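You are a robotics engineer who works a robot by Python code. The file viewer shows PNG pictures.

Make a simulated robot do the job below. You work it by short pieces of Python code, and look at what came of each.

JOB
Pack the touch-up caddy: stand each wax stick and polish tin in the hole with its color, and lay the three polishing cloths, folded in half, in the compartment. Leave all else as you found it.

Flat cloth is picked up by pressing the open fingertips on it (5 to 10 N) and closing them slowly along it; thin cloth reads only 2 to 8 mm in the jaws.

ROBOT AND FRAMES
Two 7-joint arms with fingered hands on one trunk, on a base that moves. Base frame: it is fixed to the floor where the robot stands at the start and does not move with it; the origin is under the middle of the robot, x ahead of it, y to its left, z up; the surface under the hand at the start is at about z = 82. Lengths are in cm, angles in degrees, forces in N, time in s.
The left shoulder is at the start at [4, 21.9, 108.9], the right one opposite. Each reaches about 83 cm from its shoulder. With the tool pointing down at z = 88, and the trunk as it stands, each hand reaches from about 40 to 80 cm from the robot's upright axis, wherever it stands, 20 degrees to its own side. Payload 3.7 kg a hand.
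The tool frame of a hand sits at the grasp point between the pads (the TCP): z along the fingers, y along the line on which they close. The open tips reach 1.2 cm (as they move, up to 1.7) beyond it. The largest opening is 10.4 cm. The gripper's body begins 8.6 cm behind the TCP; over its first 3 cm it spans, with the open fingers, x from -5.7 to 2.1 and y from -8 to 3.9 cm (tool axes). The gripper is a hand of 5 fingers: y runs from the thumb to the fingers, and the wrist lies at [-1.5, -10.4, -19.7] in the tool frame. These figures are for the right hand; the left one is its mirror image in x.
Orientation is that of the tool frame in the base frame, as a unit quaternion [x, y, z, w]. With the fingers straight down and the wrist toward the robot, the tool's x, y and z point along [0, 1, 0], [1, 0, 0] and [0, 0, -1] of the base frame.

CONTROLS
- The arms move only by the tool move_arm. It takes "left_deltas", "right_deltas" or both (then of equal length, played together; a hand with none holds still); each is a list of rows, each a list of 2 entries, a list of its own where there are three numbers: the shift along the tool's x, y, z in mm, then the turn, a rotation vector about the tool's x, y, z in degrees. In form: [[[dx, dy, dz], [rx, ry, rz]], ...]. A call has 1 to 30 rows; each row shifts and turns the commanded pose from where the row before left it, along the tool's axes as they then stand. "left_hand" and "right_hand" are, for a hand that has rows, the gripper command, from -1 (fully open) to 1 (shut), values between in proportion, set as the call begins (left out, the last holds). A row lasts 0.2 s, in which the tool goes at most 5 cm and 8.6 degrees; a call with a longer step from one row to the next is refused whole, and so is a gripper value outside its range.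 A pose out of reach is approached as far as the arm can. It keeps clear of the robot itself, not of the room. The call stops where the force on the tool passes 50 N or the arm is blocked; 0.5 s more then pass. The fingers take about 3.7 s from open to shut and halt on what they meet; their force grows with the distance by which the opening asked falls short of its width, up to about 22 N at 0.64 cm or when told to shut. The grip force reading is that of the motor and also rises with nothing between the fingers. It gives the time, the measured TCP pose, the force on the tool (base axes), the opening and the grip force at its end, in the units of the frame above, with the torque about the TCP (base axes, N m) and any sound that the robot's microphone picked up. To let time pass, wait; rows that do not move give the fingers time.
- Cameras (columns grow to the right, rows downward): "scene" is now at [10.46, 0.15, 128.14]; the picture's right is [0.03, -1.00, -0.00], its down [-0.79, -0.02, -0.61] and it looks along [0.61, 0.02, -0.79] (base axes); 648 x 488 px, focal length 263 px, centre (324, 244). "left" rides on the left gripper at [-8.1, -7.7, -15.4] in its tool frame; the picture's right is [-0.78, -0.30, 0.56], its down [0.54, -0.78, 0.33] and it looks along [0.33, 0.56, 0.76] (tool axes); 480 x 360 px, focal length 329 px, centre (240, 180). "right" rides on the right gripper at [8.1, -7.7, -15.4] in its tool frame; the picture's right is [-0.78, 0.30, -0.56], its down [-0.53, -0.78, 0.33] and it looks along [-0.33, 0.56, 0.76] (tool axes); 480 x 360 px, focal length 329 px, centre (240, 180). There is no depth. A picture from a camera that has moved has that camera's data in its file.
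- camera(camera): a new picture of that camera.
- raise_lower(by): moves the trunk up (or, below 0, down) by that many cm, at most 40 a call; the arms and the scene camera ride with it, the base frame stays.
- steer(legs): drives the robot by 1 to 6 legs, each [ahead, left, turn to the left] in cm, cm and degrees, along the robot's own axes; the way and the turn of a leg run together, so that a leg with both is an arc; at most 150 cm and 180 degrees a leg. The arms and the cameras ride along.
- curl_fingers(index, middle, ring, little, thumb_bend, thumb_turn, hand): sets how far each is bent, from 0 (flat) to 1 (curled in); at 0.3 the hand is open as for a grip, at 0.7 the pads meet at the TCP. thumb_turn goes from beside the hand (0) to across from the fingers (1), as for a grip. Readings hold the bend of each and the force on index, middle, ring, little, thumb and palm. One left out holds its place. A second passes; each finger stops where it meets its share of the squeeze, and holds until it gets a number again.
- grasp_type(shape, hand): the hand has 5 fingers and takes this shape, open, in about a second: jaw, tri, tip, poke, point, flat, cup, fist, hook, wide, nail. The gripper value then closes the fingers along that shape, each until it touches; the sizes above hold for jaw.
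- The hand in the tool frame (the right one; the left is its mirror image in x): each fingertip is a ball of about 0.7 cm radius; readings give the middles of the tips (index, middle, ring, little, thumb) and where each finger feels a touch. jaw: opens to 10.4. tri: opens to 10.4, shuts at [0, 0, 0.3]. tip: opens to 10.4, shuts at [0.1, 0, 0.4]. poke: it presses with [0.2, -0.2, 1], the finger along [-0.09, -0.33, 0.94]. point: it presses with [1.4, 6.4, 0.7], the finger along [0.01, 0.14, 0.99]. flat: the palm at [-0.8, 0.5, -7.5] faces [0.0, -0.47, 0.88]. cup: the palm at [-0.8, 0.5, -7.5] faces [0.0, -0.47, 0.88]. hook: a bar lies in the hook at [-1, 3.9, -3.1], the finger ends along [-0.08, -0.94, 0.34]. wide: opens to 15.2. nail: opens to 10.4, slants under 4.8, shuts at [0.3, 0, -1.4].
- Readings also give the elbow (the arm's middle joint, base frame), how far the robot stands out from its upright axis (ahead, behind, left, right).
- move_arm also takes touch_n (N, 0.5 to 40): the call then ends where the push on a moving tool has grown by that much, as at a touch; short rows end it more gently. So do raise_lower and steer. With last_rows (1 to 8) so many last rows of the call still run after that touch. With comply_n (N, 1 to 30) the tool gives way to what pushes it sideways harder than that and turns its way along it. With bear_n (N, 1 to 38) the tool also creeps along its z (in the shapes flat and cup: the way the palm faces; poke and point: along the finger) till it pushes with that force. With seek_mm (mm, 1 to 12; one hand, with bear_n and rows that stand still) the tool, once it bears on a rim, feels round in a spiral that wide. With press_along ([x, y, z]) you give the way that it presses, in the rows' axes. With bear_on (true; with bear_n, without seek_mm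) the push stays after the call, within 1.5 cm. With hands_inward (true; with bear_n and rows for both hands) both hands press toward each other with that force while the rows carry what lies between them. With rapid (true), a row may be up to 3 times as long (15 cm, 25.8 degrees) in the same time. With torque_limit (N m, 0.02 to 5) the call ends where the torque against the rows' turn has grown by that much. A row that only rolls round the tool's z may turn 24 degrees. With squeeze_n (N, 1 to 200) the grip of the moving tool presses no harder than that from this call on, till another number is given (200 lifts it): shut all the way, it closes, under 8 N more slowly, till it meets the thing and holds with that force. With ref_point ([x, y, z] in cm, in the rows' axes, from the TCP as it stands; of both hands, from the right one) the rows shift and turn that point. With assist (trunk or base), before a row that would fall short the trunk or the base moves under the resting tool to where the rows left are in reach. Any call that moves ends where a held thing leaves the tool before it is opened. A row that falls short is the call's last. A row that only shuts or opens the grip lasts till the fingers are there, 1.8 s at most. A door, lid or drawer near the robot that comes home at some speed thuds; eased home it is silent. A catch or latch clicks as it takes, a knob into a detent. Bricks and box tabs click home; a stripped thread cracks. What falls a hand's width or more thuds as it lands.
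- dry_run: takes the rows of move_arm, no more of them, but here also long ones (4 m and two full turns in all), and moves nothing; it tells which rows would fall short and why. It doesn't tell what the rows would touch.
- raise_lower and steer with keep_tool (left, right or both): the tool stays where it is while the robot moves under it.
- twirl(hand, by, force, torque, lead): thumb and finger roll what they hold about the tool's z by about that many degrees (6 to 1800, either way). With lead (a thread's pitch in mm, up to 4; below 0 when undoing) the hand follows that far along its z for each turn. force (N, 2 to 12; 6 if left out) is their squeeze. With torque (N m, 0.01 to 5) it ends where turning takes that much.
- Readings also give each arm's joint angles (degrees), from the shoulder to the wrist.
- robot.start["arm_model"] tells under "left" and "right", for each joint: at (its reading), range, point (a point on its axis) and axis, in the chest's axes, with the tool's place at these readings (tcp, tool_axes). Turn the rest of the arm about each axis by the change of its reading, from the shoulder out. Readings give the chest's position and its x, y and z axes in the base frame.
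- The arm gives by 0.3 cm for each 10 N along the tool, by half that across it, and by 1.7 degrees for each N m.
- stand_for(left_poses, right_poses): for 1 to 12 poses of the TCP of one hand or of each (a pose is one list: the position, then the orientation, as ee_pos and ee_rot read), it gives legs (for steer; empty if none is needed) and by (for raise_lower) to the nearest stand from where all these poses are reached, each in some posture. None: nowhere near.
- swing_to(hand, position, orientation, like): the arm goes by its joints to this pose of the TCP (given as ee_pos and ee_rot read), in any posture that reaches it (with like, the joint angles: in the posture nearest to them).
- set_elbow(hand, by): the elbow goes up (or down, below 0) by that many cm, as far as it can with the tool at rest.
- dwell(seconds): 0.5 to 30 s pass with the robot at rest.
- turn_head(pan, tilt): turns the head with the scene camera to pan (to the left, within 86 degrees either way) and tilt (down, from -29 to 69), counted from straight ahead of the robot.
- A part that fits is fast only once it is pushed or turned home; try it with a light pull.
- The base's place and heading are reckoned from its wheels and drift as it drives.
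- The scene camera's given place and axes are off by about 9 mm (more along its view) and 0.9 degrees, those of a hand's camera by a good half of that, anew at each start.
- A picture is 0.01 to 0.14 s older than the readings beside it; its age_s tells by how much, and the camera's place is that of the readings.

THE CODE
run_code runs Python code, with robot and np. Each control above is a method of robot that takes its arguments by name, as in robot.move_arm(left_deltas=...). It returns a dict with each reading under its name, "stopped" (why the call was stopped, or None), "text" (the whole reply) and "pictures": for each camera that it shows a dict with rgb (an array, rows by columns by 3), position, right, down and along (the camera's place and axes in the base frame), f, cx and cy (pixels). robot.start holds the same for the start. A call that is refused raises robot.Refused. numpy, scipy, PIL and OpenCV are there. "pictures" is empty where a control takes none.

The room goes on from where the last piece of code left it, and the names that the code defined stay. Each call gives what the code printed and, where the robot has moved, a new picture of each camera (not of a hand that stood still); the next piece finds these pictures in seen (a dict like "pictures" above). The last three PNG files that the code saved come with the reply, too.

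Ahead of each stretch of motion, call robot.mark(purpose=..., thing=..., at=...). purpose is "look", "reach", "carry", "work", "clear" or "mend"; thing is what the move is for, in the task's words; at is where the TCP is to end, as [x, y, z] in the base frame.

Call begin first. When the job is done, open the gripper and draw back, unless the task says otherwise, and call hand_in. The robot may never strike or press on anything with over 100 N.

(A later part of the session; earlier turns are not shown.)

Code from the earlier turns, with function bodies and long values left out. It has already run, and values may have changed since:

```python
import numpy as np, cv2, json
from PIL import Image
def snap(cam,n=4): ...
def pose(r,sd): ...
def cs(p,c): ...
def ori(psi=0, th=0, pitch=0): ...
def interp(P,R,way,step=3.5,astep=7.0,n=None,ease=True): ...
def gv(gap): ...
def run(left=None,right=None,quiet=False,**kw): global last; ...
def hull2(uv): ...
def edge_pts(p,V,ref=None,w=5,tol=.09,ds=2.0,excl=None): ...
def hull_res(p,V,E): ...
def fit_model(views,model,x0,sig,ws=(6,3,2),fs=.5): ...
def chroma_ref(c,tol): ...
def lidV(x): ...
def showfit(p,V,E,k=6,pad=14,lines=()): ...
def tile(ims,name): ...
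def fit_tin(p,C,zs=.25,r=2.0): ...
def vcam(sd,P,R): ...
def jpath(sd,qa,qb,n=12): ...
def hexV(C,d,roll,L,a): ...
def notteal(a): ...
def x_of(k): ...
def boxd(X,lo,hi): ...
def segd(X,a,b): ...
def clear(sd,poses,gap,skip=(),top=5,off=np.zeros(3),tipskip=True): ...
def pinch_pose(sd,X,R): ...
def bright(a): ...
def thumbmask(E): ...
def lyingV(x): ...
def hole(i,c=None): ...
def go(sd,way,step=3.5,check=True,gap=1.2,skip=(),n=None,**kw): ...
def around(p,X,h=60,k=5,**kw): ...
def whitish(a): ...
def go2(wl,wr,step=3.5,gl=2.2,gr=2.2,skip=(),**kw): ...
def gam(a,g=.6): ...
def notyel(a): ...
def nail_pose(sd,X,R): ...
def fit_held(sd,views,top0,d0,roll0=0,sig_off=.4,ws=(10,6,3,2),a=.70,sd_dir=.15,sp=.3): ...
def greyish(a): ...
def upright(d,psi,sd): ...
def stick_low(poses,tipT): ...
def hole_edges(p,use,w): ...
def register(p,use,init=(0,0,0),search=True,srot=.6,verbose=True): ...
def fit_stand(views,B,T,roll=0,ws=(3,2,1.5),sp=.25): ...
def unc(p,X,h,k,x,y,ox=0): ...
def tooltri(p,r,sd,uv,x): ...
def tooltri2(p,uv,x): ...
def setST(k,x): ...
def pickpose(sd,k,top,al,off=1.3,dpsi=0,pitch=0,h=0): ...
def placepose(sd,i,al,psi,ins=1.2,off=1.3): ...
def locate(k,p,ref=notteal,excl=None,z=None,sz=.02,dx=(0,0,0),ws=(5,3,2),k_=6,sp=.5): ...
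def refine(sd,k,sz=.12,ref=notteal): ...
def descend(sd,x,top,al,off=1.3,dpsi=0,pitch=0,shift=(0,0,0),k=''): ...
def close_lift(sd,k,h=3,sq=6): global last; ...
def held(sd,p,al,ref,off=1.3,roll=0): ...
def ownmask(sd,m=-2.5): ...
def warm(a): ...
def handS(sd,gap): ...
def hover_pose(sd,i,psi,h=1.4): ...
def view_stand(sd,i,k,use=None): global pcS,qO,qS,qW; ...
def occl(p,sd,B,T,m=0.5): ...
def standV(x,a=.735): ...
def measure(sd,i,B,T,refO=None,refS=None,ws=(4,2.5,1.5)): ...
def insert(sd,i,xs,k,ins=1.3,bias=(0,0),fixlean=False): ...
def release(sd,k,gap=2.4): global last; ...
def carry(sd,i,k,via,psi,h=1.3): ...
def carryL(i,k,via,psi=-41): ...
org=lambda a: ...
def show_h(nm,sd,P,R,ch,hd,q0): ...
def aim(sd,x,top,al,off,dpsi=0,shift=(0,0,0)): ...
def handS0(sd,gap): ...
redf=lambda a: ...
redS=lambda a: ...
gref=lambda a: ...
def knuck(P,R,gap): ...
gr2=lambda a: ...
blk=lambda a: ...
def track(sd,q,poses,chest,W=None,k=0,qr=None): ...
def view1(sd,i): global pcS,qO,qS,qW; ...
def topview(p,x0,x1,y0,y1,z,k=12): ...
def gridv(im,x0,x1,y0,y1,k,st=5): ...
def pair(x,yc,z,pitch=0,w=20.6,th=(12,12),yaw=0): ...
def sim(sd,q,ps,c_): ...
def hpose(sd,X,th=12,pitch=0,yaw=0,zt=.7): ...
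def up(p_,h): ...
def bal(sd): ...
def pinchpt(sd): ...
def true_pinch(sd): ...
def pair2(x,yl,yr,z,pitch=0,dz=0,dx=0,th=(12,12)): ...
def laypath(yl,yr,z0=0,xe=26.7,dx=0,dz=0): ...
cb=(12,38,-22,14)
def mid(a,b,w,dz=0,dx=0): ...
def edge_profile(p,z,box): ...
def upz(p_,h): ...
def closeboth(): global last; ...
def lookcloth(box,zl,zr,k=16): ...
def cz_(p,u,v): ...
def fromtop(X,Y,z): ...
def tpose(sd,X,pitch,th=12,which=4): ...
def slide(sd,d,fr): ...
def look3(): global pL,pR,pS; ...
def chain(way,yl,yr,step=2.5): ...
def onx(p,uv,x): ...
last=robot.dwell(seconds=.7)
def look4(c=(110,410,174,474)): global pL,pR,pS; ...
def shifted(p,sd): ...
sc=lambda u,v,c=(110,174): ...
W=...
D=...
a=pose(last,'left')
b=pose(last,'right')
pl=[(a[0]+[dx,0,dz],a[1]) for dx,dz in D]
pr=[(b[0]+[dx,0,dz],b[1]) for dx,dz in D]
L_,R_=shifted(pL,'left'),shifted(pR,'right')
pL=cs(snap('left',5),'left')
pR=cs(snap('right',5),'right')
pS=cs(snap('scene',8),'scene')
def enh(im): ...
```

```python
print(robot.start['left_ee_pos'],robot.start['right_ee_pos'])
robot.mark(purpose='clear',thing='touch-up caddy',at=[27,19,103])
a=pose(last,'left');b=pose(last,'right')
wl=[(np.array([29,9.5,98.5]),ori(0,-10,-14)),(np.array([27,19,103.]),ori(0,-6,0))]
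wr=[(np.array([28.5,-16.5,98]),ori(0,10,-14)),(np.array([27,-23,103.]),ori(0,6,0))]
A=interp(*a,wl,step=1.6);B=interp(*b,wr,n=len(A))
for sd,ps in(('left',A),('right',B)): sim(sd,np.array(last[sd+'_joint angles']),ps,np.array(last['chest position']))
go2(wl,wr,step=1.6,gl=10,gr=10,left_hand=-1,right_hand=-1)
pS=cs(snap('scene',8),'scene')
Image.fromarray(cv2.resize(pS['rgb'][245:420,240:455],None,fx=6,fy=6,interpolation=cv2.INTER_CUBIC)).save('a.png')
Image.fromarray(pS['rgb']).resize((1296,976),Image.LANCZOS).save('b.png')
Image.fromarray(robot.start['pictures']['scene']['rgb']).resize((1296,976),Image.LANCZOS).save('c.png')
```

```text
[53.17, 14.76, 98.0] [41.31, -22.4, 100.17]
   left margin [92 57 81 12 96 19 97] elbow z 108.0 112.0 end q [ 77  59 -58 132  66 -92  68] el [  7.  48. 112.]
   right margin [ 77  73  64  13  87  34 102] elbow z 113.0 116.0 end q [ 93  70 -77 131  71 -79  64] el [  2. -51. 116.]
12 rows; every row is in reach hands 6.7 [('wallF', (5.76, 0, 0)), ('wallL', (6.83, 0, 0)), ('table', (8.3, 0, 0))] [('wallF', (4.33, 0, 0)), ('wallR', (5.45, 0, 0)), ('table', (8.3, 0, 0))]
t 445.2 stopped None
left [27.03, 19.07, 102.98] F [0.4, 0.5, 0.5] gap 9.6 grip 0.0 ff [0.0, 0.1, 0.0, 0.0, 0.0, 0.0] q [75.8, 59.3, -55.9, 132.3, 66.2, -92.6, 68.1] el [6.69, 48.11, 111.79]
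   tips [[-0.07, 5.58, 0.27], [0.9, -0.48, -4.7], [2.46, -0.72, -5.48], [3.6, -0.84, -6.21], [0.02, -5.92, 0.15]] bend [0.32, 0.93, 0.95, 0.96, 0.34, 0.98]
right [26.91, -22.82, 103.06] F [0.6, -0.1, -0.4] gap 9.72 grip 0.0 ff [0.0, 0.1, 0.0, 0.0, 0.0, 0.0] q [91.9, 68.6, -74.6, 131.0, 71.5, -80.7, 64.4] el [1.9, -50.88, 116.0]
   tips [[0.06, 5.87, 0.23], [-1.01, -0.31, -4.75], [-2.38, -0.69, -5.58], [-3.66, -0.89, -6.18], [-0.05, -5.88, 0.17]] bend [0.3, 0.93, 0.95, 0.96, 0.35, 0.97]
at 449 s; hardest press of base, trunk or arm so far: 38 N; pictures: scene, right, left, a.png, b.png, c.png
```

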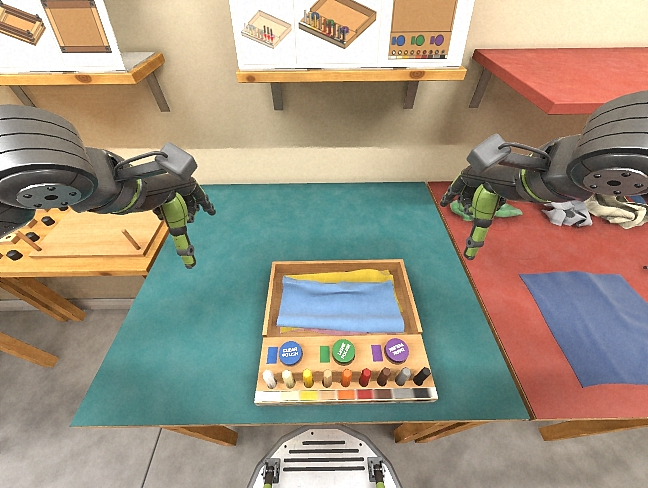

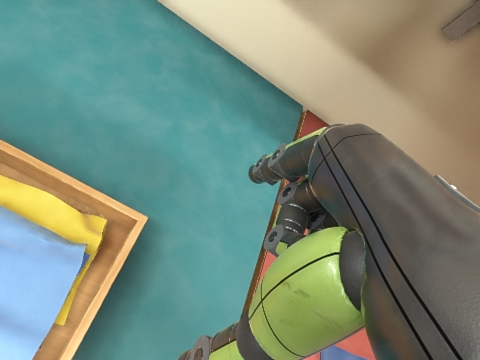

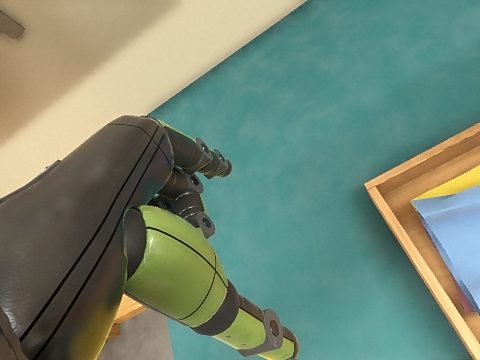

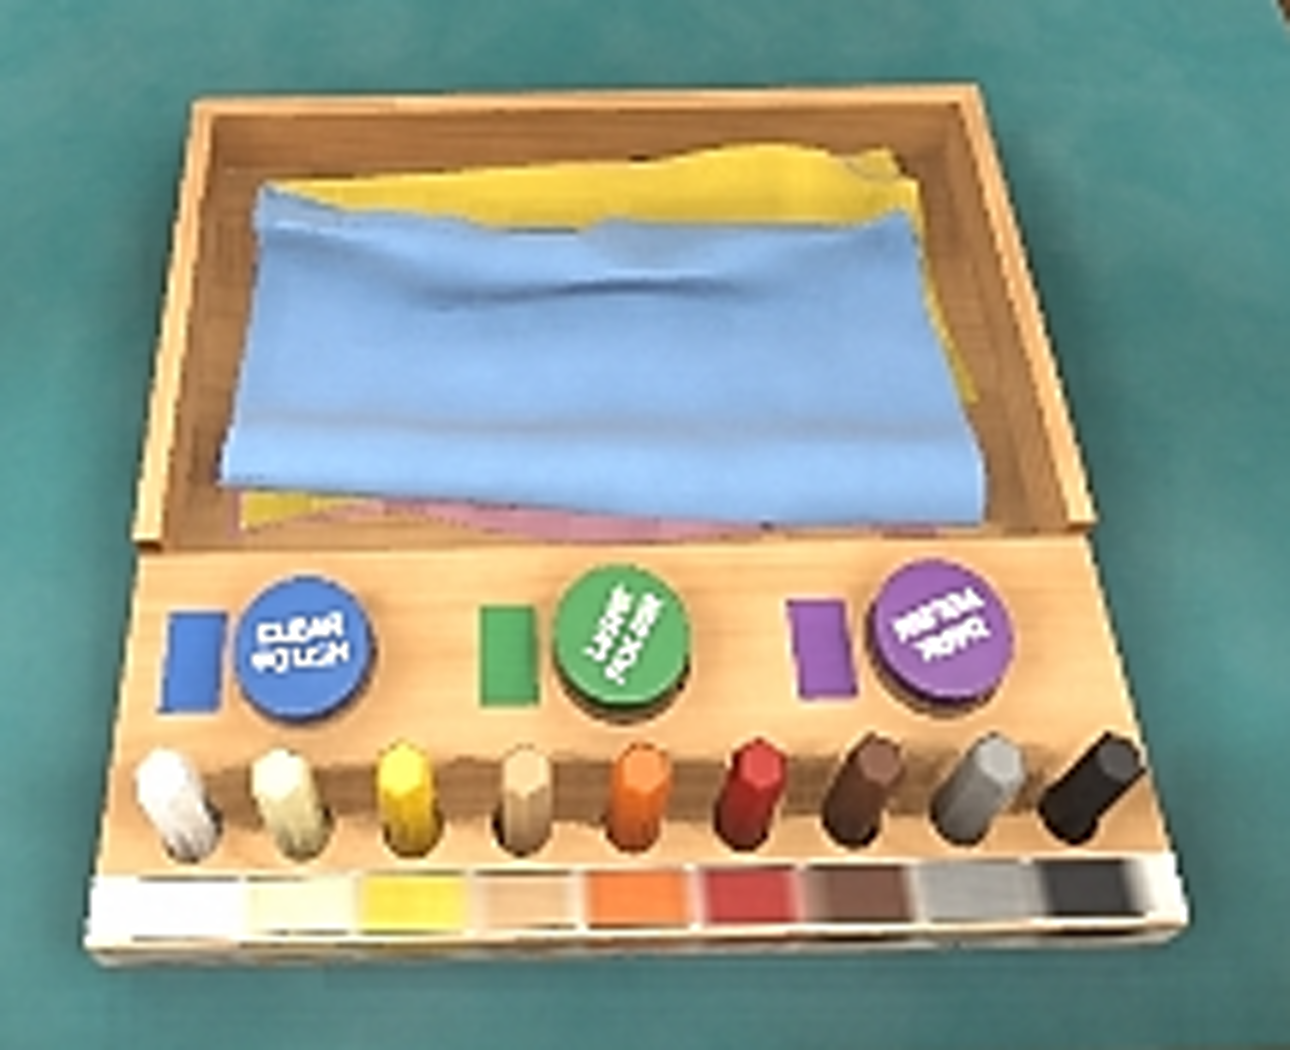

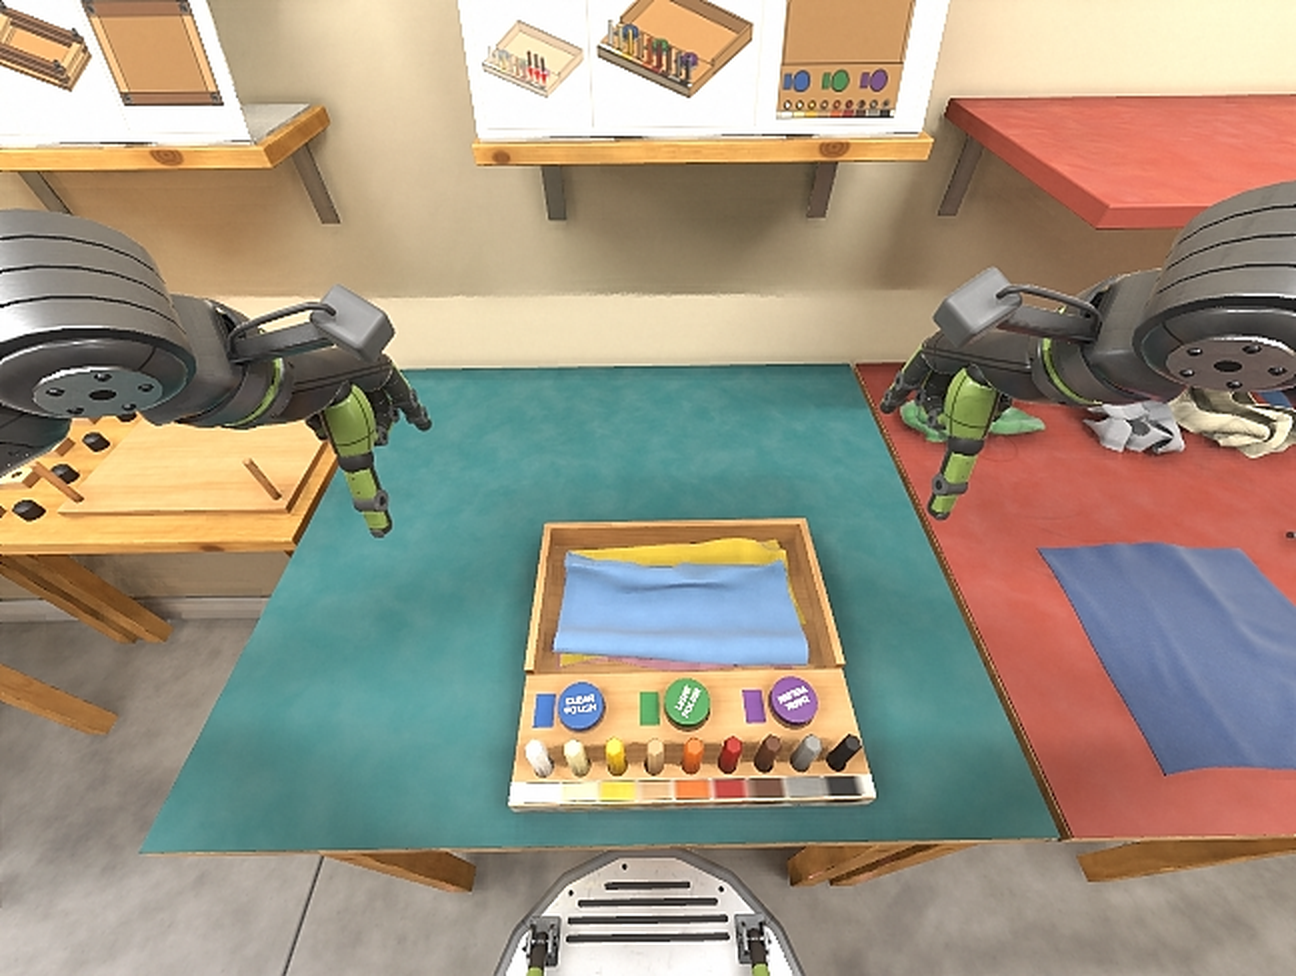

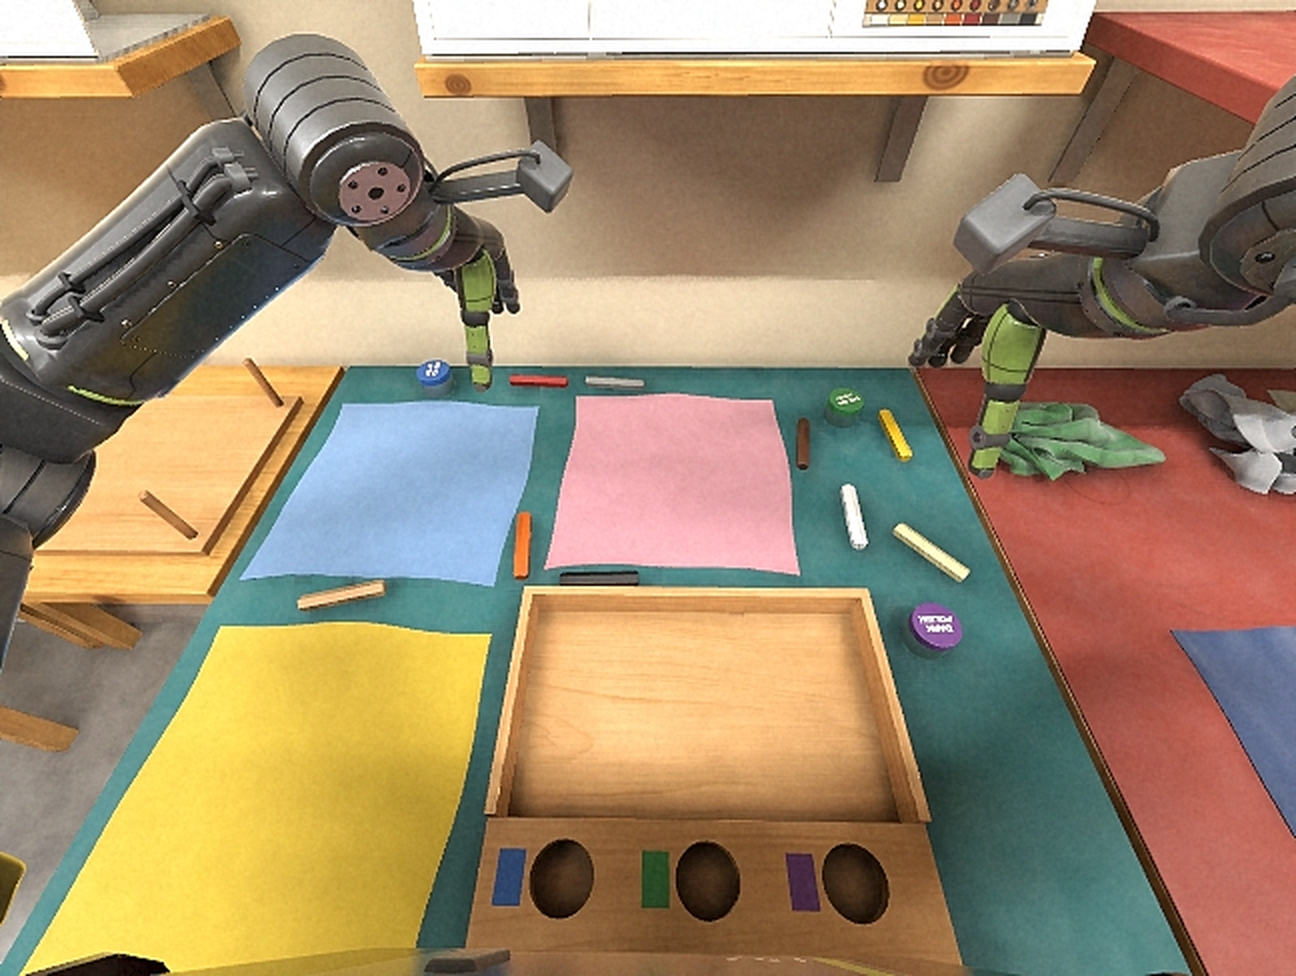

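Request:
hand_in()

```text
Handed in.
```

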